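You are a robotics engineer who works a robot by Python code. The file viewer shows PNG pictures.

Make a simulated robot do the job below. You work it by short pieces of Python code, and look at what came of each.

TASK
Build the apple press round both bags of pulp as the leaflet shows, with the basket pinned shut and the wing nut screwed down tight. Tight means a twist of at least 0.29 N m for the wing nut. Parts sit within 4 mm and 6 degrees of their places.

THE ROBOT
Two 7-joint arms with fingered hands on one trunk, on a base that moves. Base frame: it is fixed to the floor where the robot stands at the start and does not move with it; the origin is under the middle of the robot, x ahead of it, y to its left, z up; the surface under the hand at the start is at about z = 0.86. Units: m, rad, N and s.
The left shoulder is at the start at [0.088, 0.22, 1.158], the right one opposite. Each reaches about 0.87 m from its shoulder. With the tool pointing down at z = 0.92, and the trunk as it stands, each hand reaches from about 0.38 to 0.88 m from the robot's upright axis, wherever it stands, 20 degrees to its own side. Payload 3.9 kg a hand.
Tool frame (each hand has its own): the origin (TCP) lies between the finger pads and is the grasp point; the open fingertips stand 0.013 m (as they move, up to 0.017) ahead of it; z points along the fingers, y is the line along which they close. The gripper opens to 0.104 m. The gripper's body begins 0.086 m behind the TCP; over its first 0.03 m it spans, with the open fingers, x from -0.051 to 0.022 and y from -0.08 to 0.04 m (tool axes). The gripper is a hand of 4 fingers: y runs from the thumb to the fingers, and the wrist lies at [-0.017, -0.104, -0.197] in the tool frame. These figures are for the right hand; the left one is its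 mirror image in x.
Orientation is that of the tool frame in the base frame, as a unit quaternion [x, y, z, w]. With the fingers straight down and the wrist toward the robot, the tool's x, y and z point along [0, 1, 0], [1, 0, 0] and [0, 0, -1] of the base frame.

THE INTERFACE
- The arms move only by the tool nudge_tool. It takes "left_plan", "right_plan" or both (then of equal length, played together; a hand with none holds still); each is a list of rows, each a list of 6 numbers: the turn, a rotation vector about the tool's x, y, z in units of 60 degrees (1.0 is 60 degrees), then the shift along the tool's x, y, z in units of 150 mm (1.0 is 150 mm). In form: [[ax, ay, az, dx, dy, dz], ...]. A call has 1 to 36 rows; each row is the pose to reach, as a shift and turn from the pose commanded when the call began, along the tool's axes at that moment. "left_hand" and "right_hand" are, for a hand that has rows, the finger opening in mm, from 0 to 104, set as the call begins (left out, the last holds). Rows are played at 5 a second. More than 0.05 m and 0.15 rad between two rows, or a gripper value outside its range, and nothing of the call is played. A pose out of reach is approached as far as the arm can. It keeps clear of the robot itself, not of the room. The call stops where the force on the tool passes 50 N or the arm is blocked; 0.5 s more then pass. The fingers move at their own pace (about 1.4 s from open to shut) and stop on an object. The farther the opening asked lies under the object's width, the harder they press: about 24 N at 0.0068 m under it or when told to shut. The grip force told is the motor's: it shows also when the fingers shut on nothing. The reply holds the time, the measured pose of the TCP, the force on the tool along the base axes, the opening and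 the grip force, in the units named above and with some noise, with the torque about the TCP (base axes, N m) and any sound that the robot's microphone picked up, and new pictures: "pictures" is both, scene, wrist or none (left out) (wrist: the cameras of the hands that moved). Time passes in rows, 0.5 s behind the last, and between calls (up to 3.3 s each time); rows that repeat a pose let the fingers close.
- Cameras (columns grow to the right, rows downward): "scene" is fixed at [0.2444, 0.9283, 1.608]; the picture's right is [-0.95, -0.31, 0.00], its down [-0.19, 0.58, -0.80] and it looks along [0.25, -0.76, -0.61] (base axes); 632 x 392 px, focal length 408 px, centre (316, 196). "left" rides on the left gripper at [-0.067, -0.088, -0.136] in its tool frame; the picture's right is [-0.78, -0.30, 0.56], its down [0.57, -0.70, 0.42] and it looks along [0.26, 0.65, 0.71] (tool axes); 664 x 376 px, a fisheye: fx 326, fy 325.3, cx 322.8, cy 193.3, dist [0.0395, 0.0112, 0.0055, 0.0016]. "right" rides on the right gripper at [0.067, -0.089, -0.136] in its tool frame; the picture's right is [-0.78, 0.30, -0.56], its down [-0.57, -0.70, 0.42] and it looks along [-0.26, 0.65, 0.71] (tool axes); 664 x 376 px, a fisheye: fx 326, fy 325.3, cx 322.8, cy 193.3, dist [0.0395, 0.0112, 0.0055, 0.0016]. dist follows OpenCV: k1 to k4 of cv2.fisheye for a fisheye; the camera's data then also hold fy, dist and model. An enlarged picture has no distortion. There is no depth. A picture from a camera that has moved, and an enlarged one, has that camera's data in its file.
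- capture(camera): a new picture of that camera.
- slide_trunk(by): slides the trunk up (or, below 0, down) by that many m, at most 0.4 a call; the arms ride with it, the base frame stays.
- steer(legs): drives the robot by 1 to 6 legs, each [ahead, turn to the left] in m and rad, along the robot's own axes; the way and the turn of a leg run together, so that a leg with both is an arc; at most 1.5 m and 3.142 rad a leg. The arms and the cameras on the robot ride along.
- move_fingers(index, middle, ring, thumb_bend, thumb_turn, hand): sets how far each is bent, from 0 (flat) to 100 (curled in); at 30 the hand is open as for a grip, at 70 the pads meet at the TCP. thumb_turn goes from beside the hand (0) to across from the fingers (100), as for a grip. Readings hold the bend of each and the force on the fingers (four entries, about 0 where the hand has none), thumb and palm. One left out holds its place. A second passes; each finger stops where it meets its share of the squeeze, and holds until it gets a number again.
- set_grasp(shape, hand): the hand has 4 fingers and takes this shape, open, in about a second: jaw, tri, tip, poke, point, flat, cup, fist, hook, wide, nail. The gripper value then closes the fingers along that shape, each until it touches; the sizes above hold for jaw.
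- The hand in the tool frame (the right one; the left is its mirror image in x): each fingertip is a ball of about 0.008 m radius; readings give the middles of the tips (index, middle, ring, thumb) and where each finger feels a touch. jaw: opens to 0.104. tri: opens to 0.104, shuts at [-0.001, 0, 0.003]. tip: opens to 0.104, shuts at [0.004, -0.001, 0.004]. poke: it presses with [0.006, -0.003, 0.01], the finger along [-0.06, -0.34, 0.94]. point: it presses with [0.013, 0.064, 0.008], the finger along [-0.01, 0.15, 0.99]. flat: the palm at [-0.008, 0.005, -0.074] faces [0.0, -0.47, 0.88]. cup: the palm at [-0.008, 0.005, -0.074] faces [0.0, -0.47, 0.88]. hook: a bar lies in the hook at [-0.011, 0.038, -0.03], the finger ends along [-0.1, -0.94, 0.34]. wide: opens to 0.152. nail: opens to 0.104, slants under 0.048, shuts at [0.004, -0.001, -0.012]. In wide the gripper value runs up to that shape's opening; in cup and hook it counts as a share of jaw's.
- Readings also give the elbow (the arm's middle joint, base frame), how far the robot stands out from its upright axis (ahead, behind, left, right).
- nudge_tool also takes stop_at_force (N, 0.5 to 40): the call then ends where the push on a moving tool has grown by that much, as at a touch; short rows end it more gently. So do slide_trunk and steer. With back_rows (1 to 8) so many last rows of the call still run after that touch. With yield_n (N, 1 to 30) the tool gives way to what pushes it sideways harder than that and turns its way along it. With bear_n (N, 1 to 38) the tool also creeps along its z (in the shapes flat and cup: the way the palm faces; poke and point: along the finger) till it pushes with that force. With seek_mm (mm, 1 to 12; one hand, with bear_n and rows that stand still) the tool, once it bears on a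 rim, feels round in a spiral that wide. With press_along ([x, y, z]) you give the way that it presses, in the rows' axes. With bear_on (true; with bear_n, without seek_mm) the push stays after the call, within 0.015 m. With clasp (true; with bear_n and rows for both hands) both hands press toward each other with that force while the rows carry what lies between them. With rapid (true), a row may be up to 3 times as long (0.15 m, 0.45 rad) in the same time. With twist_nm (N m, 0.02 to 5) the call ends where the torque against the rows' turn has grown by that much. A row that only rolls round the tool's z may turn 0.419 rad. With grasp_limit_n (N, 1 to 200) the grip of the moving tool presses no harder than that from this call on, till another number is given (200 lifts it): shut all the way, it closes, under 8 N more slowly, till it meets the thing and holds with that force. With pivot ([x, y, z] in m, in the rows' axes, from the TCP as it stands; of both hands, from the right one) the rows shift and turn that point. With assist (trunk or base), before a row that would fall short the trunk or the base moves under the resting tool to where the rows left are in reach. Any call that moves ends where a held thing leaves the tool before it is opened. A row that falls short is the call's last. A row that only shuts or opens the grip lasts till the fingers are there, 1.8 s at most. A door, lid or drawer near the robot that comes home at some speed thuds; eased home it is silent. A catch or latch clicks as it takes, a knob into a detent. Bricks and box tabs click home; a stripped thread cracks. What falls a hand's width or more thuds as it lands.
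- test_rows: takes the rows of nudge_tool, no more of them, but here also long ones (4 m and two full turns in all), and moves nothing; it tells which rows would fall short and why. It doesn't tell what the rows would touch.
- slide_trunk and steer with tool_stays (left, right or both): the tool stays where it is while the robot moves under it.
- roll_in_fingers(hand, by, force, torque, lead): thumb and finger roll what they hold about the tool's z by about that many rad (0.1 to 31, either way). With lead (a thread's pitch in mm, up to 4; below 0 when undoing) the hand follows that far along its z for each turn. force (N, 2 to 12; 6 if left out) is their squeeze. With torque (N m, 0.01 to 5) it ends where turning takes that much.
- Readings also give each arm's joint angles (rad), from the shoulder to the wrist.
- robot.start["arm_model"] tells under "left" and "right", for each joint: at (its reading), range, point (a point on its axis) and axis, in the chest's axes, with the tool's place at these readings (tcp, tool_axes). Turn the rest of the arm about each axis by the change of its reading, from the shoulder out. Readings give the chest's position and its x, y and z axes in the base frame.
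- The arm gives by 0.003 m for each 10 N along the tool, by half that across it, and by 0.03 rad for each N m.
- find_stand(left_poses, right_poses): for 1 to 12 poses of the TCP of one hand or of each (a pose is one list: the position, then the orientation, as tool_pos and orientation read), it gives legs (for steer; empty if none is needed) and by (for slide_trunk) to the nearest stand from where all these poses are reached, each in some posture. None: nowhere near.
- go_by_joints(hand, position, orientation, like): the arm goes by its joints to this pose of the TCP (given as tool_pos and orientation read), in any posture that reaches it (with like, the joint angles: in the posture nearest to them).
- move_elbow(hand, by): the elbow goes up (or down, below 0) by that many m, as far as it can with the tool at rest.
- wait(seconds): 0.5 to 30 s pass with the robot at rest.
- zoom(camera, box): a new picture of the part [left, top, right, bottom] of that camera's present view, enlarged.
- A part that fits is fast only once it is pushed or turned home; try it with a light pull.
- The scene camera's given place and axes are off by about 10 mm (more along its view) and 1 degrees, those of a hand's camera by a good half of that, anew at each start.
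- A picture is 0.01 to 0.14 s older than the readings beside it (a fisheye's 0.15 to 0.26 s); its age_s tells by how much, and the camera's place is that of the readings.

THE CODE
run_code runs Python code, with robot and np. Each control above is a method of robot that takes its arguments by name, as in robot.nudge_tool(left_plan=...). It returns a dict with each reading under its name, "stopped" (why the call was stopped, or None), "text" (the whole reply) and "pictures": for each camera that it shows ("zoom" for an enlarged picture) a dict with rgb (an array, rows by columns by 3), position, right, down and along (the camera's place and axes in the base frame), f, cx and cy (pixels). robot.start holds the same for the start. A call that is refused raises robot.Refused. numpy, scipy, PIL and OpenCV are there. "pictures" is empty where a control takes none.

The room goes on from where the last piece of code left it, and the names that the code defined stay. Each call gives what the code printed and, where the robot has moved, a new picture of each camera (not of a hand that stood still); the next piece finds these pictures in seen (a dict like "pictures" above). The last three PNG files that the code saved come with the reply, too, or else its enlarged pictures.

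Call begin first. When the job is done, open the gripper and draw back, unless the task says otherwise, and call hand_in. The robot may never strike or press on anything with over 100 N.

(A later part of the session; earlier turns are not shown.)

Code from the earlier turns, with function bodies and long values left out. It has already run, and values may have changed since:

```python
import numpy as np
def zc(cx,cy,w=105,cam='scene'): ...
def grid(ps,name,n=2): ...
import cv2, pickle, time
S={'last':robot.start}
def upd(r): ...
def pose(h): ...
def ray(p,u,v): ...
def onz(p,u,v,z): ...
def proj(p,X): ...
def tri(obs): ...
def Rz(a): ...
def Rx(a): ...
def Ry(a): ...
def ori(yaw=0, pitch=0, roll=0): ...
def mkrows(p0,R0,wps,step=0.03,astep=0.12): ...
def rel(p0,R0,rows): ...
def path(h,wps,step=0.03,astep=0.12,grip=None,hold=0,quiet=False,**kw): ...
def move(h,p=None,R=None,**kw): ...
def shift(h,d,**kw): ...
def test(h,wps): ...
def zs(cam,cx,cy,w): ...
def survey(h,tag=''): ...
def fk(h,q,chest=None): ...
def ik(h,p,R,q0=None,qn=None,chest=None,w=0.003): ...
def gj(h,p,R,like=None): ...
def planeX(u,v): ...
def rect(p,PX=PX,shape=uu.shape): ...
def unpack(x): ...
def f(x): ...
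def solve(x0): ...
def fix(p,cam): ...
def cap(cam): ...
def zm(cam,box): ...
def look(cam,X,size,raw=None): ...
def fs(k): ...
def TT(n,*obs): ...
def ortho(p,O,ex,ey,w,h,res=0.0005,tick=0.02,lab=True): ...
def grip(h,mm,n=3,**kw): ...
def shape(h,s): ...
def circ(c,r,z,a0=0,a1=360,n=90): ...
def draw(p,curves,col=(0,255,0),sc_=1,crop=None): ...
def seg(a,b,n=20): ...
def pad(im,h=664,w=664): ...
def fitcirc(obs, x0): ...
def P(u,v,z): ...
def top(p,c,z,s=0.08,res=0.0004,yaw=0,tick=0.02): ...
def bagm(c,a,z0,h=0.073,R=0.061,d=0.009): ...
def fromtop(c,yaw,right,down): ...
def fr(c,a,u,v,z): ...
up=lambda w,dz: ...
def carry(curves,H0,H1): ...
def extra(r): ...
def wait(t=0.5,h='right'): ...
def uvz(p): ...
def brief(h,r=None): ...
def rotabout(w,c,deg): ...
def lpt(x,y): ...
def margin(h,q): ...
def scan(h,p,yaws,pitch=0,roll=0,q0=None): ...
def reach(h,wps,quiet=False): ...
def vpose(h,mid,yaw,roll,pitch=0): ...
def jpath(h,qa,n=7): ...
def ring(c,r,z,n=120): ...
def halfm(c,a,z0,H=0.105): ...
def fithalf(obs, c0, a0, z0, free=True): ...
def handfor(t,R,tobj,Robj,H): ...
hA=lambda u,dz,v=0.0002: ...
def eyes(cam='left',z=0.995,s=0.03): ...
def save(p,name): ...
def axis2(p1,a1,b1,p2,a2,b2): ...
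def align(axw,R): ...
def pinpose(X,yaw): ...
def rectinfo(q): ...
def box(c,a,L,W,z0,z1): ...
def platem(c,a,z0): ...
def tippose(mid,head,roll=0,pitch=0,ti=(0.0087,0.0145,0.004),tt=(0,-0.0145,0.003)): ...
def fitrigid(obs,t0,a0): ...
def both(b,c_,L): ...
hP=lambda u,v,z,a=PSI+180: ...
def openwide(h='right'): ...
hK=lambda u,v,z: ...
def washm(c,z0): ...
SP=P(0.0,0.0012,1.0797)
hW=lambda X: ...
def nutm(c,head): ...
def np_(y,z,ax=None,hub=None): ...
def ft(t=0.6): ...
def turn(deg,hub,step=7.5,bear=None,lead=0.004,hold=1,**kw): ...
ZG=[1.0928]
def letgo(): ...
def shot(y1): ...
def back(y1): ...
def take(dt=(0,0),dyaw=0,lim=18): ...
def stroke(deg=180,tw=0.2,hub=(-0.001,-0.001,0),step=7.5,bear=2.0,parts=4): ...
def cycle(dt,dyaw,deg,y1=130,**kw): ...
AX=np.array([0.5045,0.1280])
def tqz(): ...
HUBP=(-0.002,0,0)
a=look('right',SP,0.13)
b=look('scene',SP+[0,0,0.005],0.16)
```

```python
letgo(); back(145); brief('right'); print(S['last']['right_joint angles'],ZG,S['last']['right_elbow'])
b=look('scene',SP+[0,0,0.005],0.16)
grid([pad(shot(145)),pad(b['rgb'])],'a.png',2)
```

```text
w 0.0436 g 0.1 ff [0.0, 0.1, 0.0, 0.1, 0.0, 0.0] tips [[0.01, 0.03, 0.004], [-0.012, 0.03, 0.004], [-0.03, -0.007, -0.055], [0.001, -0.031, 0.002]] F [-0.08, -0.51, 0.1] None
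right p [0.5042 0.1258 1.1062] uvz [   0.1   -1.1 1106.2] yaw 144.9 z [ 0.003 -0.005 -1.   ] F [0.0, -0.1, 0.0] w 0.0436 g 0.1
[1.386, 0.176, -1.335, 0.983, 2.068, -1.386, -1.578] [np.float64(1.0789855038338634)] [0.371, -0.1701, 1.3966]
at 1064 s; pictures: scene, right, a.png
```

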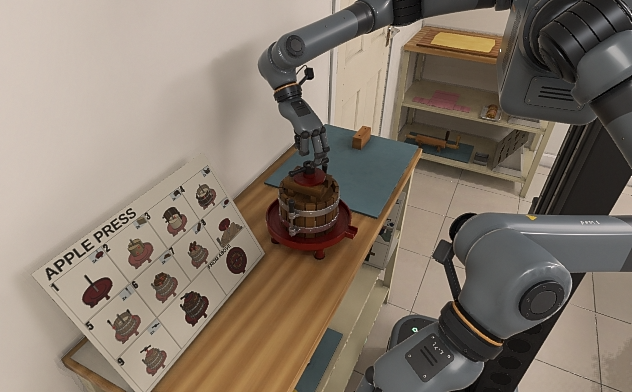

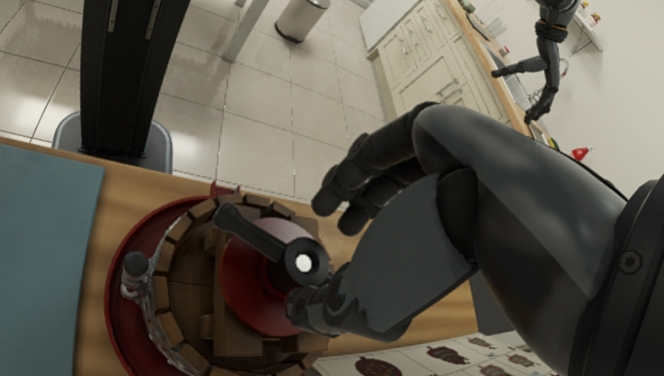

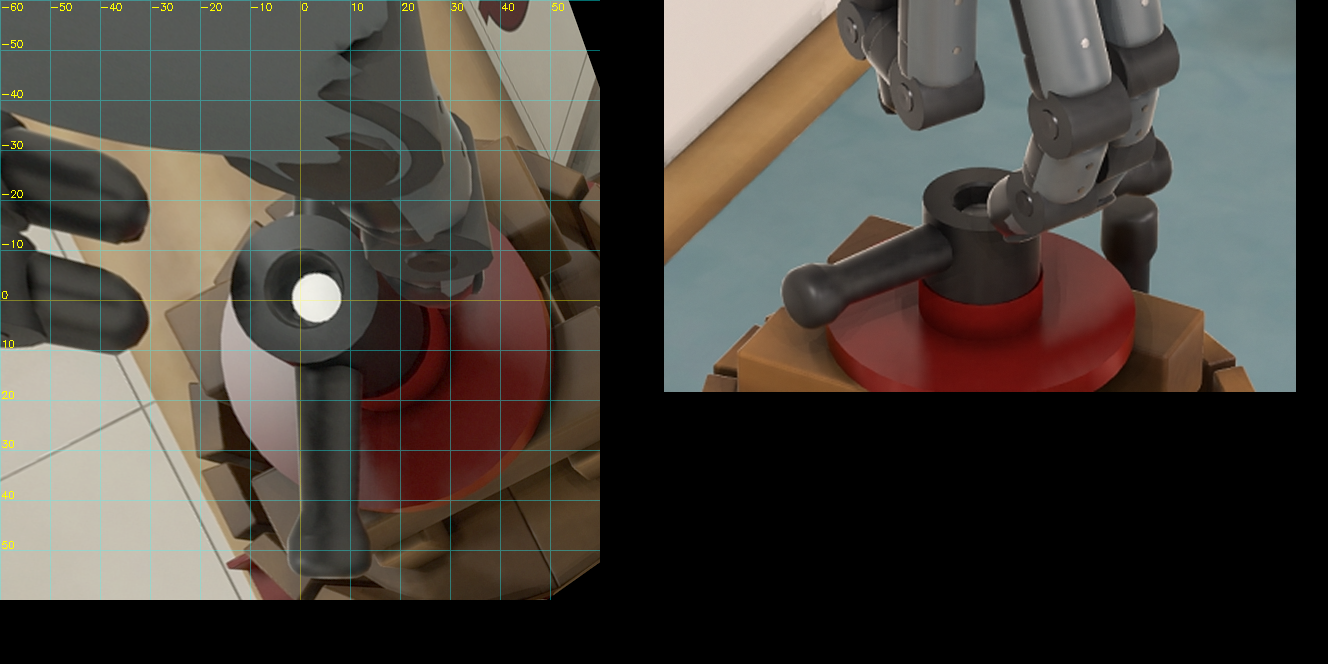

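```python
bref=b
ZG[0]=1.0805
take((-0.0005,0),0,lim=22)
for j in range(6):
    r=stroke(20,tw=0.15,hub=HUBP,step=3.4,parts=1)
    print('     tq',round(tqz(),3),r['stopped'])
    if r['stopped'] or tqz()>0.13: break
    F=np.array(r['right_mean force'])
    if np.linalg.norm(F[:2])>2: shift('right',np.r_[np.clip(F[:2]/2200,-0.003,0.003),0],hold=0,quiet=True)
a=look('right',SP,0.13);b=look('scene',SP+[0,0,0.005],0.16)
grid([a['rgb'],pad(b['rgb'])],'a.png',2)
```

```text
w 0.0237 g 15.7 ff [6.6, 8.3, 0.1, 0.1, 13.1, 0.0] tips [[0.009, 0.019, 0.003], [-0.011, 0.019, 0.004], [-0.03, -0.005, -0.063], [-0.001, -0.019, 0.002]] F [-0.82, 0.08, 0.06] None
took [0.5058 0.126  1.0791] [-1.43  0.14 -0.03] [ 0.   -0.01 -0.04]
   [0.5031 0.1265 1.0796] yaw 125.3 F [-1.86 -0.8   2.17] Tq [0.03, -0.01, 0.06] ff [10.4, 10.1, 0.1, 0.0, 18.7, 0.1] w 0.0218
     tq 0.059 None
   [0.5028 0.1268 1.0789] yaw 105.4 F [ 0.17 -0.3   1.73] Tq [-0.02, -0.01, 0.17] ff [10.5, 11.4, 0.0, 0.0, 19.9, 0.0] w 0.0218
     tq 0.171 None
at 1074 s; pictures: scene, right, a.png
```

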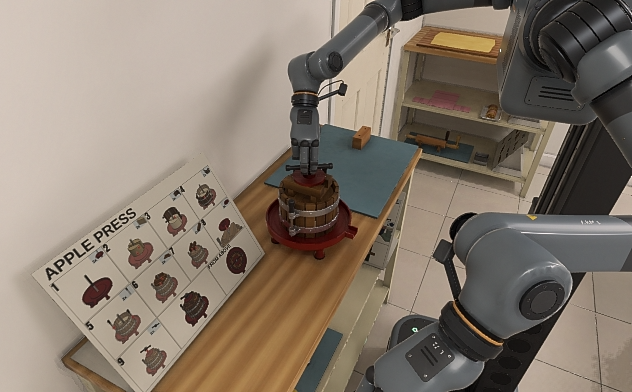

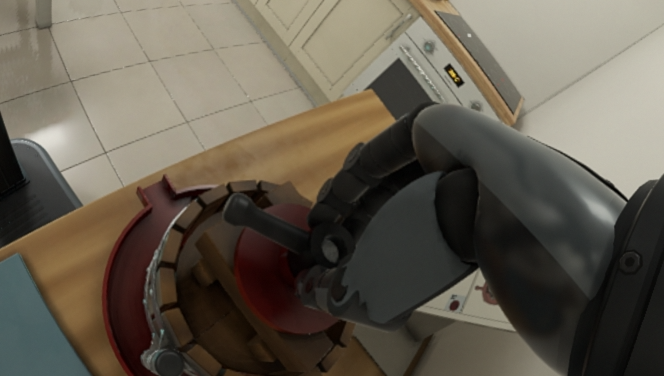

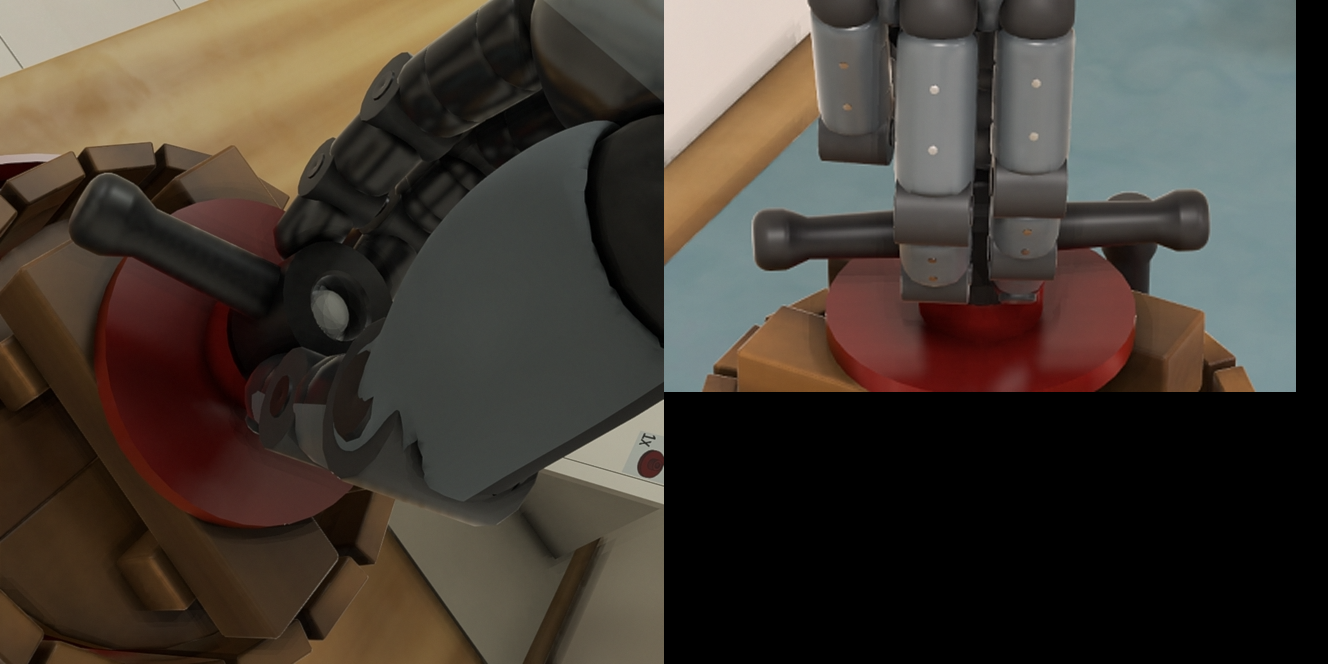

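```python
def mtq(n=4):
    v=[]
    for i in range(n):
        wait(0.5);v.append(tqz())
    return float(np.mean(v)),np.round(v,2)
def knobs():
    b=look('scene',SP+[0,0,0.005],0.16);return b
LOG=[]
print(mtq())
for j in range(8):
    r=turn(4,HUBP,step=1.4,hold=1,twist_nm=0.25)
    t,v=mtq(3);b=knobs();LOG.append((t,pose('right'),b));print('   TQ',round(t,3),v,S['last']['right_mean force'])
    if t>0.36 or r['stopped']: break
a=look('right',SP,0.13)
grid([a['rgb'],pad(b['rgb'])],'a.png',2)
```

```text
(0.1583748122333954, array([0.17, 0.15, 0.14, 0.17]))
right p [0.503  0.1271 1.0788] uvz [  -1.3    0.  1078.8] yaw 101.5 z [ 0.002 -0.002 -1.   ] F [-1.9, -1.4, 1.4] w 0.0218 g 22.4
   Tq [0.0, 0.02, 0.19] ff [11.2, 9.4, 0.0, 0.0, 19.8, 0.1] j [1.312, 0.468, -1.484, 1.489, 1.801, -0.756, -0.693]
   TQ 0.202 [0.21 0.17 0.22] [-1.81, -1.38, 0.31]
right p [0.5029 0.1271 1.079 ] uvz [  -1.4   -0.  1079. ] yaw 97.7 z [ 0.004  0.002 -1.   ] F [-0.2, -0.2, -0.2] w 0.0217 g 21.9
   Tq [-0.01, -0.02, 0.23] ff [11.0, 9.5, 0.0, 0.0, 18.4, 0.1] j [1.323, 0.489, -1.513, 1.532, 1.747, -0.698, -0.581]
   TQ 0.224 [0.22 0.22 0.23] [-0.27, -0.52, 0.56]
right p [0.5023 0.1273 1.079 ] uvz [  -2.     0.1 1079. ] yaw 93.7 z [ 0.004  0.    -1.   ] F [-1.2, -1.1, -0.3] w 0.0212 g 22.5
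   Tq [0.02, 0.0, 0.25] ff [10.3, 10.1, 0.0, 0.0, 18.5, 0.0] j [1.337, 0.504, -1.548, 1.571, 1.681, -0.644, -0.449]
   TQ 0.249 [0.22 0.24 0.28] [-2.12, -0.76, 0.27]
right p [0.5028 0.1275 1.0787] uvz [  -1.6    0.4 1078.7] yaw 89.4 z [ 0.006 -0.002 -1.   ] F [-2.0, -1.3, 0.1] w 0.0214 g 21.8
   Tq [0.01, -0.01, 0.26] ff [10.7, 9.3, 0.0, 0.0, 18.5, 0.0] j [1.353, 0.518, -1.587, 1.607, 1.593, -0.593, -0.297]
   TQ 0.286 [0.28 0.27 0.3 ] [-2.11, -1.58, 0.17]
right p [0.5026 0.1276 1.0785] uvz [  -1.8    0.4 1078.5] yaw 85.6 z [ 0.006 -0.002 -1.   ] F [-1.2, -1.1, 0.8] w 0.0214 g 21.9
   Tq [-0.01, 0.02, 0.31] ff [11.2, 9.8, 0.0, 0.0, 19.0, 0.1] j [1.379, 0.532, -1.634, 1.642, 1.511, -0.543, -0.145]
   TQ 0.304 [0.27 0.34 0.29] [-2.68, -1.34, 0.83]
right p [0.5023 0.1282 1.0796] uvz [  -2.2    1.  1079.6] yaw 81.4 z [ 0.006 -0.002 -1.   ] F [-0.9, -1.6, 1.2] w 0.0213 g 21.8
   Tq [-0.03, 0.0, 0.34] ff [11.5, 10.4, 0.0, 0.0, 19.6, 0.0] j [1.381, 0.543, -1.66, 1.676, 1.375, -0.515, 0.042]
   TQ 0.308 [0.31 0.32 0.29] [-1.4, -0.81, 2.14]
right p [0.502  0.1284 1.0796] uvz [  -2.5    1.1 1079.6] yaw 77.7 z [ 0.004  0.004 -1.   ] F [-2.0, -1.9, 0.6] w 0.0214 g 22.4
   Tq [-0.04, -0.02, 0.35] ff [11.3, 11.0, 0.1, 0.0, 20.7, 0.1] j [1.363, 0.553, -1.663, 1.698, 1.257, -0.515, 0.188]
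   TQ 0.363 [0.37 0.35 0.36] [-1.89, -1.4, 0.03]
at 1094 s; pictures: scene, right, a.png
```

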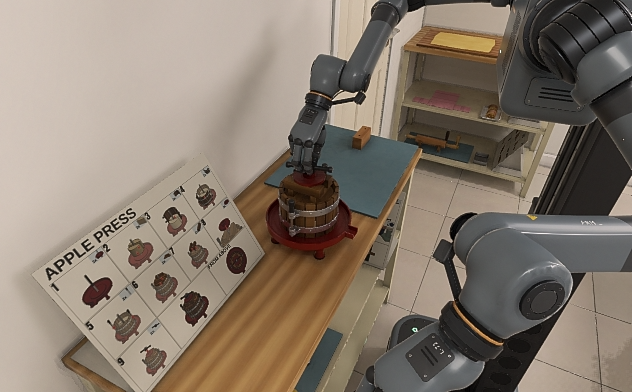

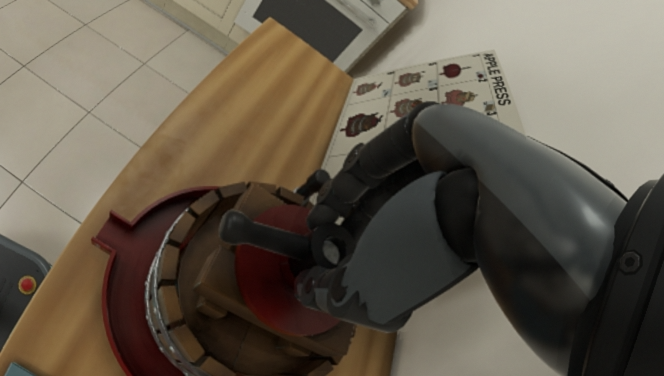

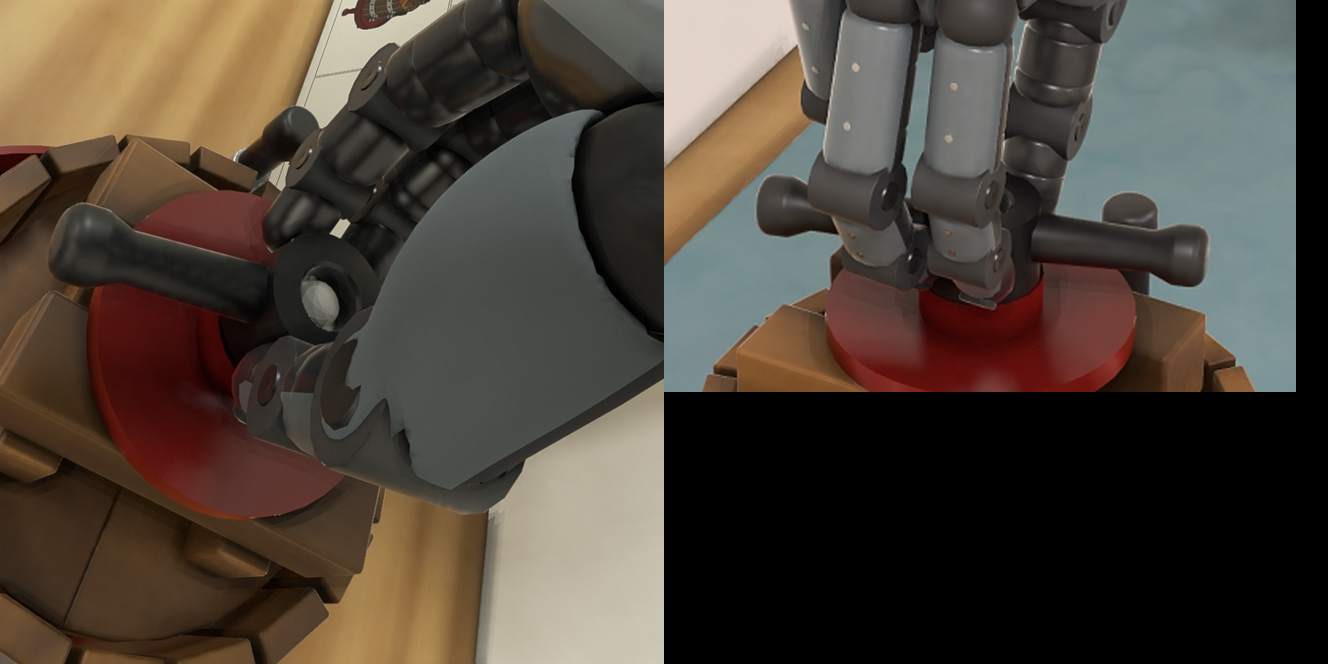

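```python
print(S['last']['right_touch'])
for j in range(4):
    r=turn(4,HUBP,step=1.4,hold=1,twist_nm=0.2)
    t,v=mtq(4);b=knobs();LOG.append((t,pose('right'),b));print('   TQ',round(t,3),v,S['last']['right_mean force'])
    if t>0.42 or r['stopped']: break
print(S['last']['right_touch'])
grid([l[2]['rgb'][150:330] for l in LOG[-6:]],'a.png',2)
```

```text
[[0.0059, 0.0128, 0.0028], [-0.0085, 0.0137, 0.0044], None, [-0.0005, -0.0147, 0.0015]]
right p [0.502  0.1286 1.0795] uvz [  -2.5    1.3 1079.5] yaw 73.9 z [ 0.002 -0.    -1.   ] F [-1.9, -0.3, -0.1] w 0.0215 g 22.1
   Tq [-0.01, 0.03, 0.39] ff [11.9, 11.3, 0.0, 0.1, 20.8, 0.0] j [1.335, 0.552, -1.667, 1.705, 1.127, -0.525, 0.339]
   TQ 0.193 [0.35 0.17 0.17 0.08] [-5.28, 0.37, 0.04]
right p [0.4989 0.1298 1.0783] uvz [  -5.8    2.1 1078.3] yaw 69.3 z [ 0.  0. -1.] F [-7.0, 2.1, -0.6] w 0.0207 g 22.3
   Tq [0.02, 0.02, -0.01] ff [6.9, 14.3, 0.0, 0.0, 21.0, 0.1] j [1.293, 0.555, -1.644, 1.723, 1.002, -0.567, 0.487]
   TQ -0.073 [ 0.   -0.07 -0.07 -0.16] [-7.59, 2.03, -0.17]
right p [0.4986 0.1305 1.0782] uvz [  -6.2    2.7 1078.2] yaw 64.9 z [-0.004  0.001 -1.   ] F [-8.3, 1.5, -0.3] w 0.0209 g 22.2
   Tq [0.1, 0.0, -0.09] ff [4.9, 15.1, 0.1, 0.0, 23.4, 0.0] j [1.257, 0.552, -1.621, 1.733, 0.901, -0.616, 0.606]
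   TQ -0.095 [-0.13 -0.12 -0.06 -0.08] [-8.21, 1.17, 0.05]
right p [0.4983 0.1308 1.0782] uvz [  -6.5    3.  1078.2] yaw 61.4 z [-0.003  0.005 -1.   ] F [-8.0, 1.9, -1.0] w 0.0207 g 21.7
   Tq [0.05, 0.0, 0.02] ff [5.3, 14.4, 0.0, 0.1, 21.3, 0.0] j [1.223, 0.552, -1.6, 1.745, 0.819, -0.656, 0.696]
   TQ 0.079 [0.06 0.08 0.04 0.12] [-7.41, 2.08, 0.23]
[[0.0048, 0.0106, 0.002], [-0.0102, 0.0152, 0.0038], None, [-0.0024, -0.0139, 0.0027]]
at 1105 s; pictures: scene, right, a.png
```

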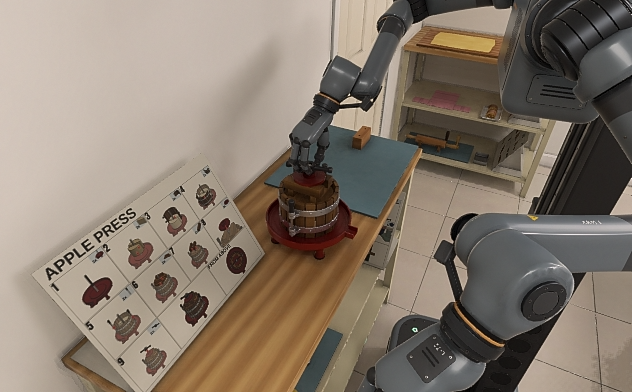

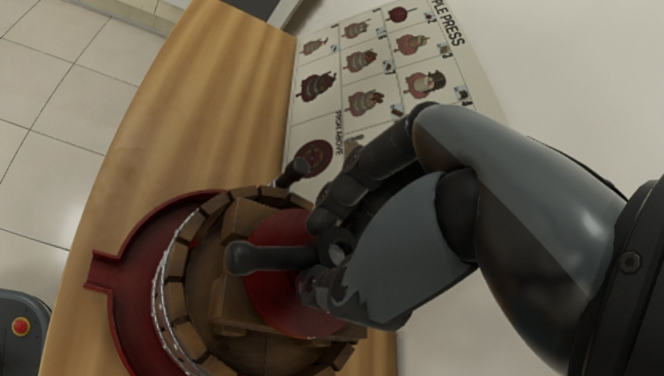

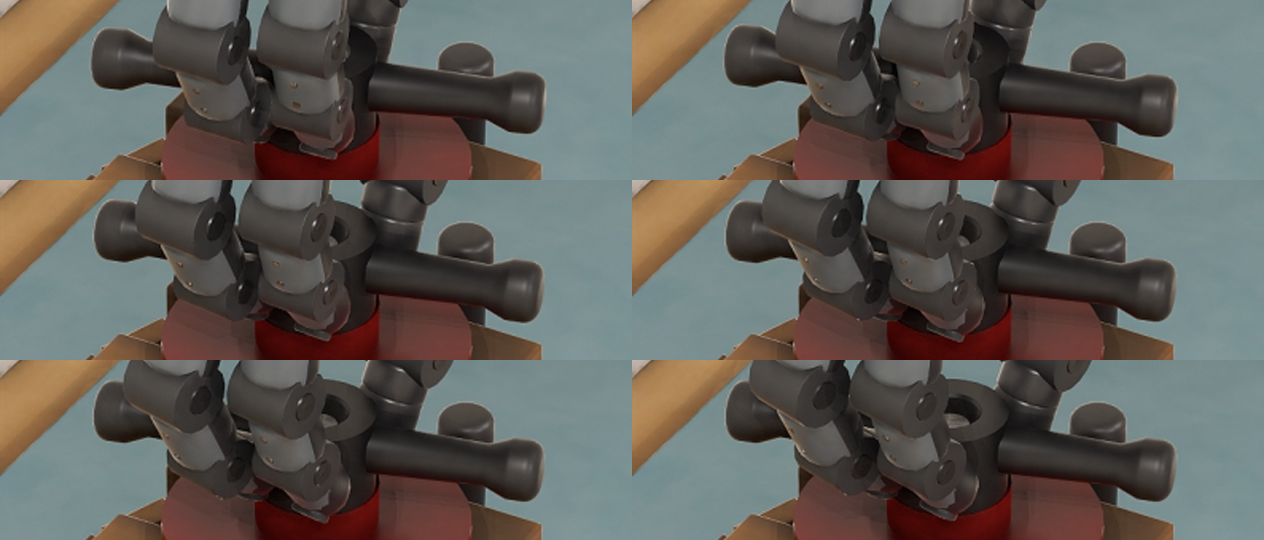

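```python
print([k for k in S['last'] if 'sound' in k or 'hear' in k]); print(S['last']['text'][-600:])
F=np.array(S['last']['right_mean force'])
shift('right',np.r_[F[:2]/2500,0],step=0.002,hold=1,quiet=True);print(ft(0.5))
grip('right',44,6);print(ft(0.5),S['last']['right_touch'])
b1=knobs()
shift('right',[0,0,0.036],step=0.008,quiet=True,stop_at_force=5)
ZG[0]=1.080
path('right',[np_(88,ZG[0]+0.036)],hold=1,quiet=True)
path('right',[np_(88,ZG[0]+0.028)],step=0.01,hold=2)
b=knobs()
grid([pad(shot(88)),pad(b1['rgb']),pad(b['rgb'])],'a.png',3)
```

```text
[]
.1]
right_fingertips: [[0.0081, 0.0144, 0.0027], [-0.0113, 0.0197, 0.0036], [-0.0303, -0.0054, -0.0633], [-0.0011, -0.0184, 0.0021]]
right_touch: [[0.0048, 0.0106, 0.002], [-0.0102, 0.0152, 0.0038], -, [-0.0024, -0.0139, 0.0027]]
right_joint angles: [1.225, 0.553, -1.602, 1.745, 0.822, -0.654, 0.693]
right_elbow: [0.3593, -0.287, 1.3752]
trunk travel left (down, up): [-0.898, 0.042]
robot x, y, heading: [-0.0026, 0.0007, -0.001]
stands out: [0.557, 0.235, 0.742, 0.355]
chest position: [-0.0011, 0.0011, 1.4463]
chest axes: [[1.0, 0.0001, 0.0013], [-0.0001, 1.0, -0.0006], [-0.0013, 0.0006, 1.0]]
(array([-4.76,  1.2 , -0.28]), array([0.01, 0.  , 0.11]))
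  w 0.0433 g 0.0 ff [0.1, 0.0, 0.0, 0.0, 0.0, 0.0] tips [[0.009, 0.029, 0.004], [-0.011, 0.03, 0.004], [-0.03, -0.007, -0.054], [-0.0, -0.031, 0.004]] F [-0.11, 0.01, 0.15] None
(array([ 0.22, -0.08, -0.18]), array([-0.01, -0.03, -0.01])) [[0.0044, 0.0107, 0.0039], [-0.0096, 0.0152, 0.004], None, [-0.0016, -0.0133, 0.0024]]
right p [0.5025 0.1294 1.1086] uvz [  -2.1    2.2 1108.6] yaw 87.9 z [-0.004 -0.006 -1.   ] F [-0.8, 0.2, -0.3] w 0.0433 g 0.0
at 1114 s; pictures: scene, right, a.png
```

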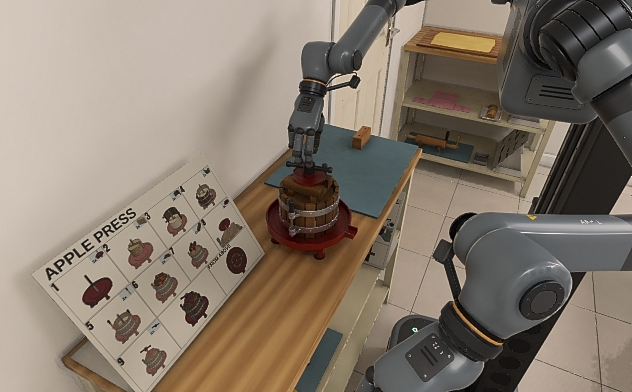

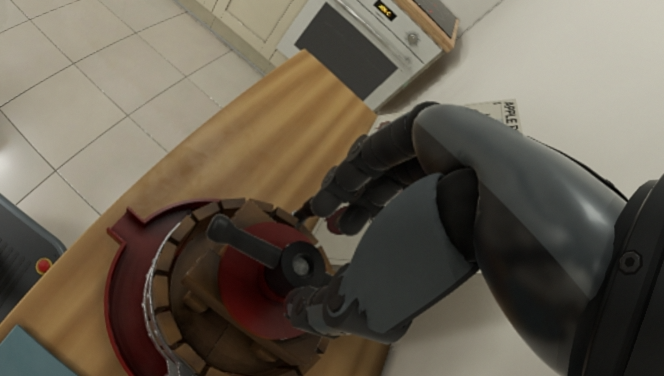

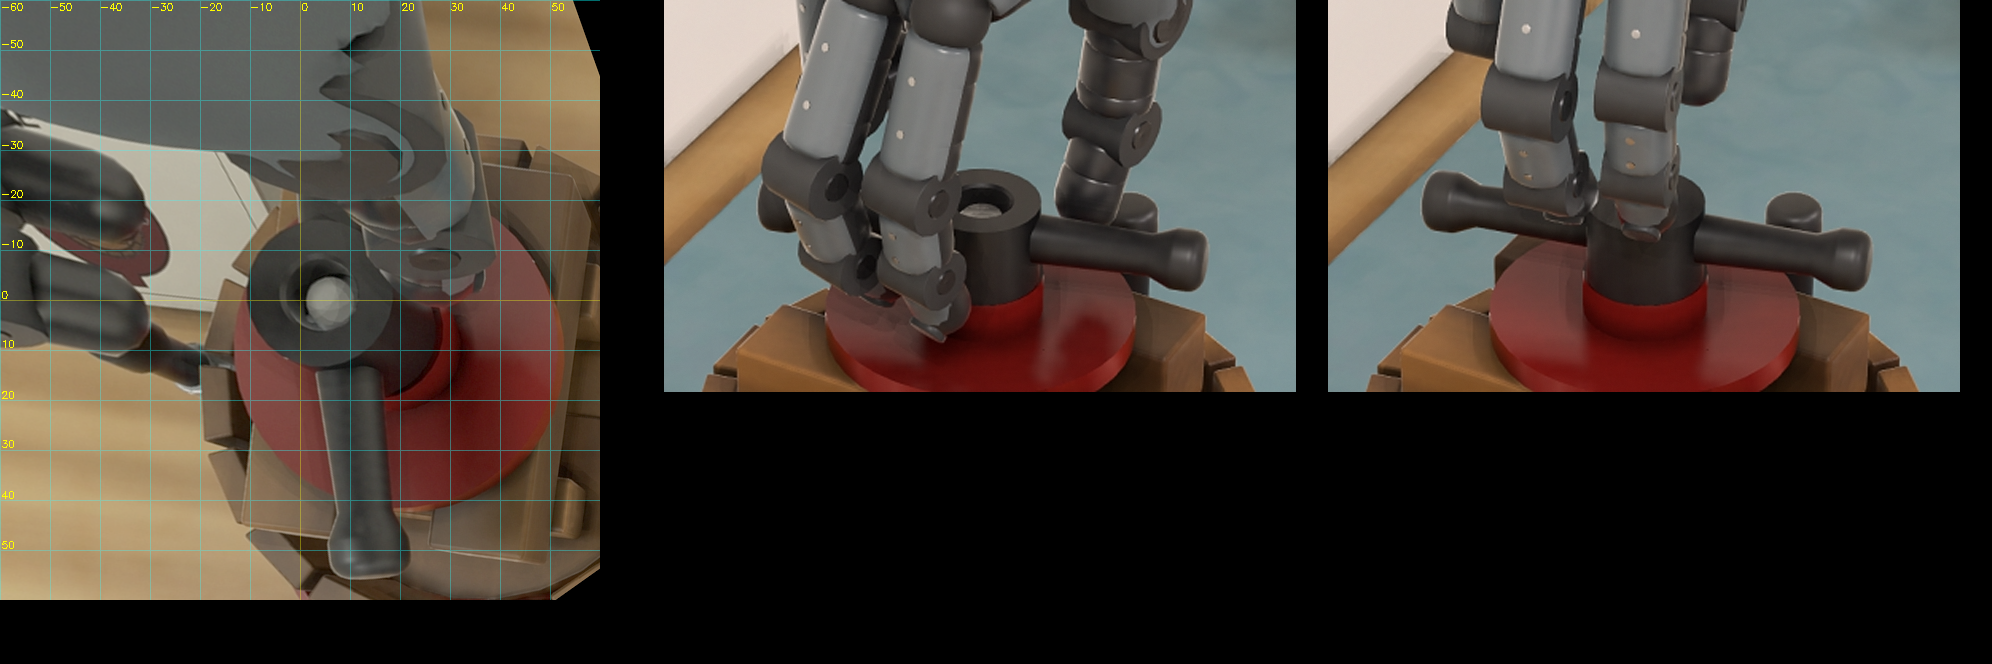

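```python
def kshift(b0,b1):
    g=lambda b:cv2.cvtColor(np.asarray(b['rgb']),cv2.COLOR_RGB2GRAY).astype(np.float32)
    A=g(b0)[222:300,492:556];B=g(b1)[202:320,472:576]
    m=cv2.matchTemplate(B,A,cv2.TM_CCOEFF_NORMED);y,x=np.unravel_index(m.argmax(),m.shape)
    s=lambda a,b,c:(a-c)/(2*(a-2*b+c))
    return np.round([x-20+s(m[y,x-1],m[y,x],m[y,x+1]),y-20+s(m[y-1,x],m[y,x],m[y+1,x]),m.max()],2)
bk=b
for l in LOG[-7:]: print(round(l[0],3),kshift(bk,l[2]))
ZG[0]=1.0805
take((0,-0.003),6,lim=24)
print(mtq(3),kshift(bk,knobs()))
for j in range(9):
    r=turn(2,HUBP,step=1.0,hold=1,twist_nm=0.3)
    t,v=mtq(3);b=knobs();k=kshift(bk,b);print('   TQ',round(t,3),v,S['last']['right_mean force'],'knob',k)
    if t>0.37 or r['stopped']: break
```

```text
0.304 [  3.23 -11.01   0.98]
0.308 [ 2.49 -7.48  0.98]
0.363 [ 1.27 -4.38  0.99]
0.193 [-0.32  0.96  0.99]
-0.073 [-0.06 -0.02  1.  ]
-0.095 [-0.07 -0.04  1.  ]
0.079 [-0.08 -0.04  1.  ]
  w 0.0193 g 24.0 ff [11.9, 12.3, 0.0, 0.1, 21.6, 0.0] tips [[0.008, 0.016, 0.005], [-0.011, 0.018, 0.004], [-0.03, -0.005, -0.064], [0.0, -0.019, 0.002]] F [-1.27, 1.32, 0.03] None
took [0.5012 0.1282 1.0804] [-2.43  1.68  0.01] [0.08 0.03 0.  ]
eased [0.5011 0.1283 1.0805] [-1.77  0.64 -0.34] [0.03 0.01 0.01]
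(0.02324123451279757, array([0.02, 0.02, 0.03])) [-0.01 -0.02  1.  ]
right p [0.5007 0.1284 1.0806] uvz [  -3.8    1.  1080.6] yaw 92.1 z [-0.002 -0.012 -1.   ] F [-1.0, 1.8, -0.4] w 0.0192 g 23.9
   Tq [0.06, 0.0, 0.07] ff [11.1, 12.7, 0.0, 0.0, 20.8, 0.0] j [1.356, 0.506, -1.578, 1.587, 1.656, -0.623, -0.382]
   TQ 0.07 [0.06 0.07 0.09] [-1.51, 1.84, -0.03] knob [-0.02 -0.02  1.  ]
right p [0.5007 0.1279 1.0797] uvz [  -3.7    0.5 1079.7] yaw 90.0 z [-0.002 -0.008 -1.   ] F [-0.8, 2.0, -0.3] w 0.0188 g 23.7
   Tq [0.05, 0.01, 0.14] ff [10.9, 13.0, 0.0, 0.0, 19.9, 0.0] j [1.361, 0.513, -1.593, 1.606, 1.614, -0.597, -0.311]
   TQ 0.148 [0.17 0.14 0.14] [0.03, 0.11, -0.02] knob [-0.02 -0.    1.  ]
right p [0.5006 0.1281 1.0798] uvz [  -3.8    0.6 1079.8] yaw 88.5 z [-0.004 -0.006 -1.   ] F [-0.5, 1.8, 0.7] w 0.019 g 23.8
   Tq [0.05, -0.01, 0.23] ff [11.7, 12.8, 0.0, 0.0, 19.7, 0.0] j [1.365, 0.52, -1.606, 1.62, 1.58, -0.578, -0.253]
   TQ 0.202 [0.2  0.2  0.21] [-1.33, 2.0, 0.0] knob [-0.18  0.24  1.  ]
right p [0.5006 0.1283 1.0796] uvz [  -3.9    0.8 1079.6] yaw 86.4 z [-0.004 -0.008 -1.   ] F [-1.2, 2.6, 0.6] w 0.019 g 23.9
   Tq [0.03, -0.02, 0.25] ff [12.5, 13.1, 0.0, 0.0, 19.6, 0.1] j [1.368, 0.525, -1.623, 1.634, 1.531, -0.557, -0.175]
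   TQ 0.243 [0.23 0.23 0.27] [-1.16, 2.49, -0.11] knob [-0.1   0.52  0.99]
right p [0.5004 0.1292 1.0787] uvz [  -4.2    1.7 1078.7] yaw 84.6 z [-0.003 -0.014 -1.   ] F [-1.2, 2.9, 1.1] w 0.019 g 24.4
   Tq [0.07, -0.02, 0.25] ff [12.6, 13.2, 0.0, 0.0, 20.0, 0.1] j [1.375, 0.529, -1.641, 1.649, 1.47, -0.546, -0.086]
   TQ 0.252 [0.25 0.27 0.24] [-0.93, 1.95, -0.06] knob [-0.22  0.74  0.99]
right p [0.5001 0.1292 1.0788] uvz [  -4.5    1.7 1078.8] yaw 82.5 z [-0.003 -0.014 -1.   ] F [-1.0, 2.4, 0.3] w 0.0188 g 23.8
   Tq [0.09, 0.0, 0.24] ff [12.1, 14.1, 0.0, 0.1, 20.2, 0.0] j [1.375, 0.536, -1.651, 1.665, 1.414, -0.534, -0.003]
   TQ 0.249 [0.25 0.25 0.26] [-1.05, 1.9, -0.22] knob [-0.24  0.75  0.99]
right p [0.5001 0.1293 1.0787] uvz [  -4.5    1.8 1078.7] yaw 80.6 z [-0.001 -0.008 -1.   ] F [0.1, 2.0, 0.2] w 0.0188 g 24.0
   Tq [0.06, 0.02, 0.24] ff [12.2, 13.2, 0.1, 0.0, 21.3, 0.0] j [1.368, 0.543, -1.66, 1.682, 1.339, -0.524, 0.086]
   TQ 0.257 [0.25 0.28 0.25] [0.09, 1.76, 0.24] knob [-0.41  1.07  0.99]
right p [0.4988 0.1295 1.0798] uvz [  -5.8    1.8 1079.8] yaw 78.5 z [-0.001 -0.006 -1.   ] F [-2.5, 3.5, -0.2] w 0.0182 g 24.0
   Tq [0.04, 0.02, 0.18] ff [8.7, 14.8, 0.1, 0.0, 17.2, 0.0] j [1.384, 0.55, -1.681, 1.7, 1.288, -0.508, 0.175]
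   TQ 0.103 [0.14 0.1  0.06] [-5.21, 4.02, -0.05] knob [-0.44  1.08  0.99]
right p [0.4951 0.1307 1.0796] uvz [  -9.7    2.4 1079.6] yaw 76.1 z [-0.003 -0.008 -1.   ] F [-7.2, 3.2, 0.1] w 0.0174 g 24.3
   Tq [0.0, 0.04, 0.03] ff [5.5, 16.0, 0.1, 0.0, 22.0, 0.0] j [1.368, 0.552, -1.679, 1.712, 1.206, -0.518, 0.272]
   TQ -0.032 [ 0.02 -0.04 -0.07] [-7.93, 2.71, -0.32] knob [-0.29  0.78  0.99]
at 1143 s; pictures: scene, right, 1524_zoom.png, 1530_zoom.png, 1536_zoom.png
```

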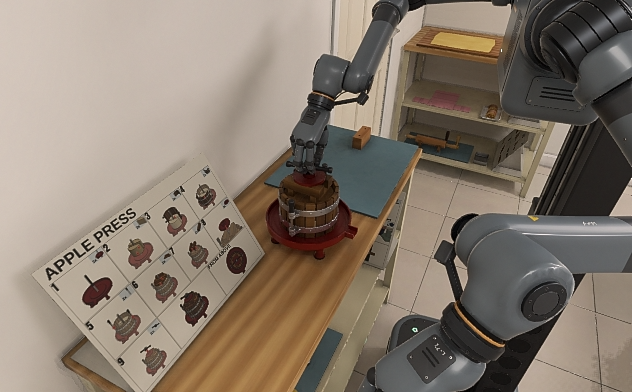

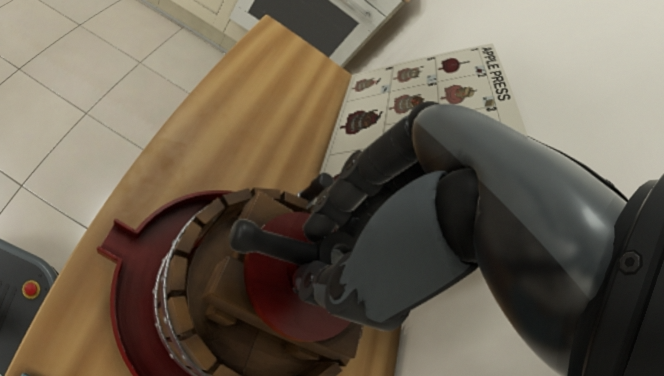

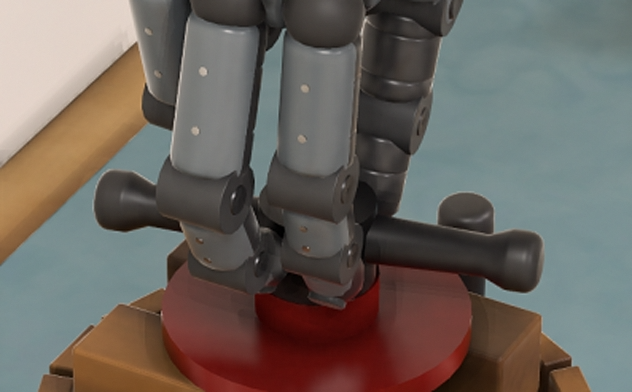

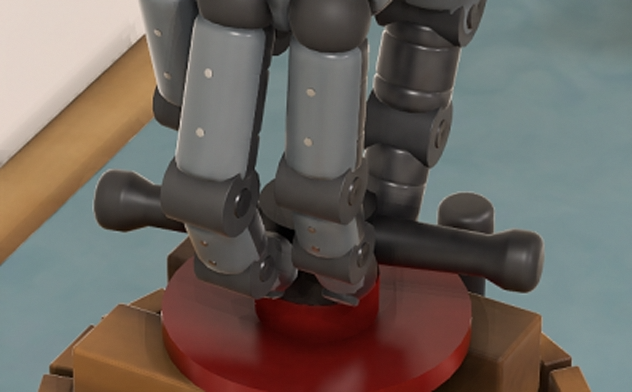

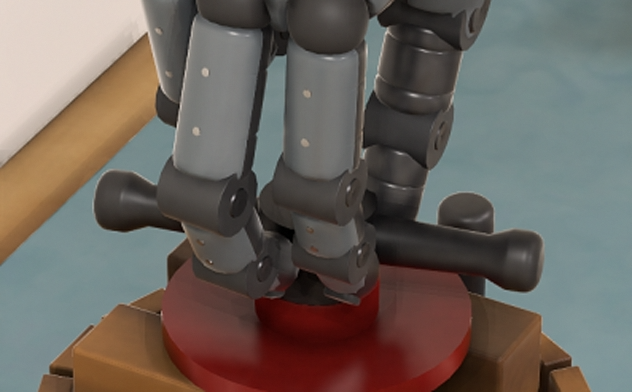

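```python
F=np.array(S['last']['right_mean force'])
shift('right',np.r_[F[:2]/2500,0],step=0.002,hold=1,quiet=True);print(ft(0.5))
grip('right',44,6);print(ft(0.5))
shift('right',[0,0,0.036],step=0.008,quiet=True,stop_at_force=5)
HW=2.0
dW=Rz(HW)@[-1,0,0];tW=Rz(HW)@[0,1,0]
KN=np.r_[AX,1.077]+0.051*dW
pk=KN+0.006*tW;pk[2]=1.112
if reach('right',[(pk,ori(90+HW)),(pk-[0,0,0.032],ori(90+HW)),(pk-[0,0,0.032]+0.02*tW,ori(90+HW))]):
    path('right',[(pk+[0,0,0.004],ori(90+HW))],step=0.02,hold=1,quiet=True)
    path('right',[(pk,ori(90+HW))],hold=2);wait(0.5)
    H=pose('right');a=look('right',KN,0.15);b=knobs()
    print(kshift(bk,b),KN,S['last']['right_joint angles'])
    grid([pad(np.clip(255*(top(a,H[0],1.077,s=0.06,res=0.0002,yaw=HW,tick=0.01)/255.)**0.7,0,255)),pad(b['rgb'])],'a.png',2)
```

```text
(array([-5.35,  1.67,  0.04]), array([ 0.05, -0.03, -0.03]))
  w 0.0443 g 0.1 ff [0.0, 0.1, 0.0, 0.0, 0.1, 0.0] tips [[0.009, 0.03, 0.004], [-0.011, 0.03, 0.004], [-0.031, -0.007, -0.056], [0.0, -0.03, 0.002]] F [-0.85, 0.03, 0.09] None
(array([ 0.18, -0.19,  0.25]), array([-0.01, -0.04,  0.  ]))
every row is in reach
right p [0.453  0.1319 1.1134] uvz [ -51.5   -2.5 1113.4] yaw 91.8 z [-0.004 -0.    -1.   ] F [-0.5, -0.7, -0.5] w 0.0443 g 0.0
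[-0.43  0.46  0.74] [0.4535 0.1262 1.077 ] [1.449, 0.599, -1.641, 1.827, 1.527, -0.557, -0.124]
at 1151 s; pictures: scene, right, a.png
```

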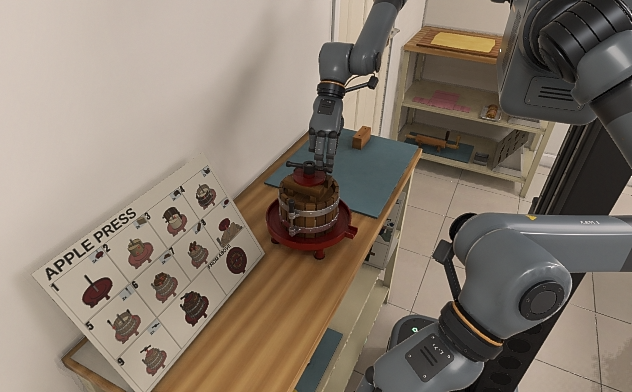

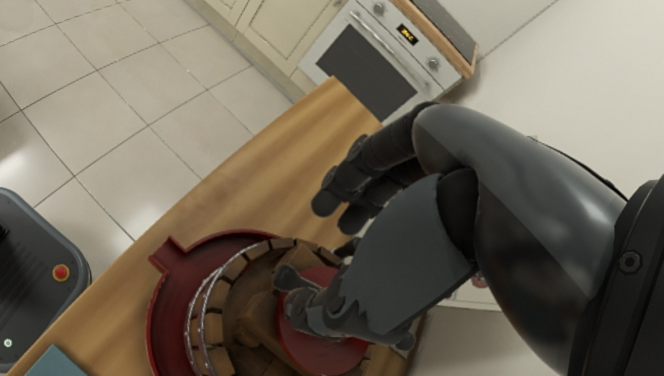

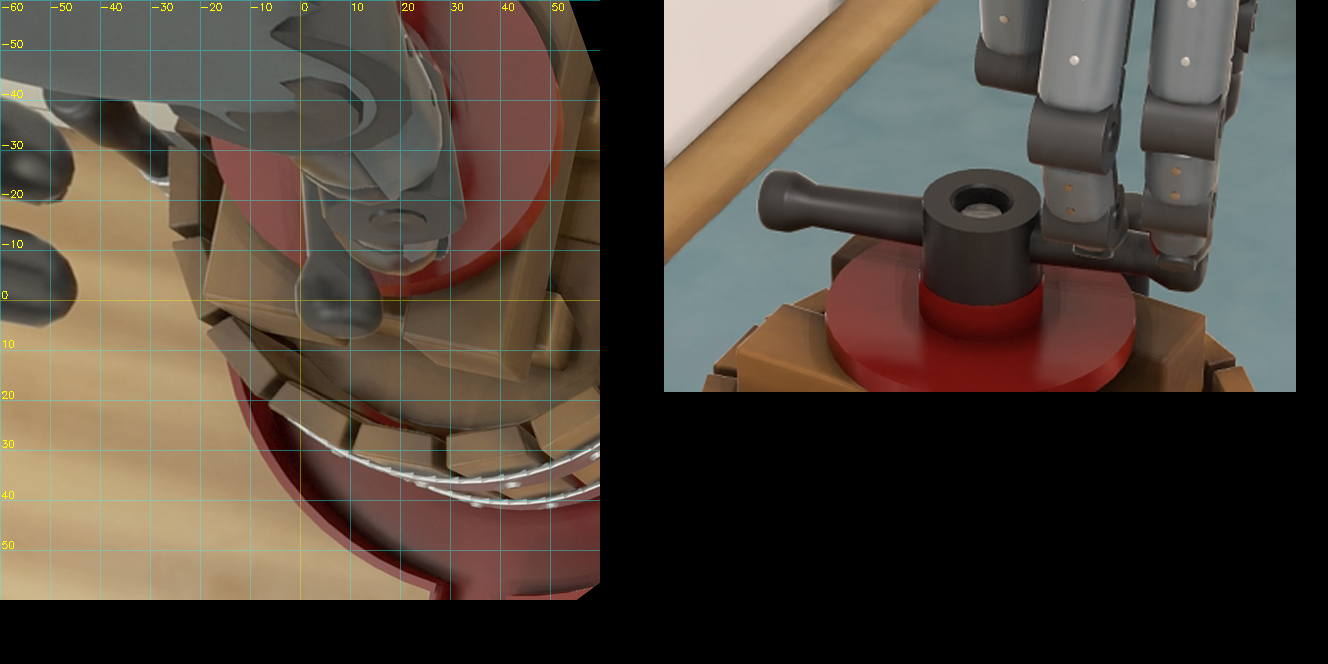

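```python
def tshift(b0,b1,x0,y0,x1,y1,m_=16):
    g=lambda b:cv2.cvtColor(np.asarray(b['rgb']),cv2.COLOR_RGB2GRAY).astype(np.float32)
    A=g(b0)[y0:y1,x0:x1];B=g(b1)[y0-m_:y1+m_,x0-m_:x1+m_]
    m=cv2.matchTemplate(B,A,cv2.TM_CCOEFF_NORMED);y,x=np.unravel_index(m.argmax(),m.shape)
    x=min(max(x,1),m.shape[1]-2);y=min(max(y,1),m.shape[0]-2)
    s=lambda a,b,c:(a-c)/(2*(a-2*b+c))
    return np.round([x-m_+s(m[y,x-1],m[y,x],m[y,x+1]),y-m_+s(m[y-1,x],m[y,x],m[y+1,x]),m.max()],2)
bk2=b
r=shift('right',np.r_[0,0,1.080-pose('right')[0][2]],step=0.005,hold=1,stop_at_force=4)
assert not r['stopped']
F0=wait(1.5);print('free',F0)
r=shift('right',0.012*tW,step=0.001,stop_at_force=2.0);print(r['stopped'])
for j in range(14):
    F=wait(1.0)-F0;b=knobs()
    tw=-float(F@tW)*0.051
    print(pose('right')[0],'F',F,'twist %.3f'%tw,'Tq',S['last']['right_ft_torque'],'ff',S['last']['right_finger forces'],'far knob',tshift(bk2,b,86,164,160,238),'block',tshift(bk2,b,62,300,150,372))
    if tw>0.39: break
    shift('right',0.001*tW,hold=0,quiet=True)
a=look('right',KN,0.15)
grid([a['rgb'],pad(b['rgb'])],'a.png',2);print(S['last']['right_touch'])
```

```text
right p [0.4548 0.1314 1.0788] uvz [ -49.6   -2.8 1078.8] yaw 91.8 z [-0.004 -0.    -1.   ] F [-0.1, 0.2, -0.3] w 0.0443 g 0.1
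free [-0.01  0.11 -0.01]
right p [0.4531 0.1406 1.0792] uvz [ -52.7    6.1 1079.2] yaw 91.8 z [-0.004 -0.002 -1.   ] F [-0.2, -2.4, -1.4] w 0.0442 g 0.1
   >> stopped in row 12 (right hand): the force on the tool changed by as much as was asked; the commanded pose now lies on the row's line, as far along as the tool got
stopped in row 12 (right hand): the force on the tool changed by as much as was asked; the commanded pose now lies on the row's line, as far along as the tool got
[0.4531 0.1403 1.0787] F [ 0.34 -3.11 -0.22] twist 0.159 Tq [0.01, 0.02, 0.03] ff [0.0, 0.0, 0.1, 0.0, 3.3, 0.0] far knob [ 0.01 -0.03  1.  ] block [-0.09 -0.12  0.99]
[0.4529 0.1404 1.0789] F [-0.18 -4.46 -0.01] twist 0.227 Tq [-0.03, 0.0, 0.0] ff [0.1, 0.0, 0.1, 0.0, 4.5, 0.1] far knob [ 0.2  -0.32  0.99] block [-0.1  -0.15  0.99]
[0.4529 0.1411 1.0788] F [ 0.7  -5.66 -0.11] twist 0.290 Tq [-0.03, 0.0, -0.02] ff [0.1, 0.0, 0.0, 0.0, 5.4, 0.0] far knob [ 0.28 -0.71  0.99] block [-0.09 -0.19  0.99]
[0.4526 0.1424 1.078 ] F [ 0.58 -7.12  0.18] twist 0.364 Tq [-0.03, 0.0, -0.02] ff [0.0, 0.0, 0.0, 0.0, 6.9, 0.0] far knob [ 0.61 -1.07  0.99] block [-0.12 -0.31  0.98]
[0.4523 0.1422 1.0779] F [ 0.03 -7.57 -0.01] twist 0.386 Tq [0.01, -0.01, -0.02] ff [0.1, 0.0, 0.0, 0.0, 8.1, 0.1] far knob [ 0.97 -1.73  0.99] block [-0.22 -0.49  0.98]
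[0.4531 0.1425 1.077 ] F [ 0.12 -8.44  0.67] twist 0.430 Tq [-0.02, -0.02, -0.01] ff [0.0, 0.1, 0.0, 0.1, 8.2, 0.0] far knob [ 2.03 -3.39  0.99] block [ 0.34 -0.64  0.98]
[None, None, None, [0.0002, -0.0243, 0.0024]]
at 1167 s; pictures: scene, right, a.png
```

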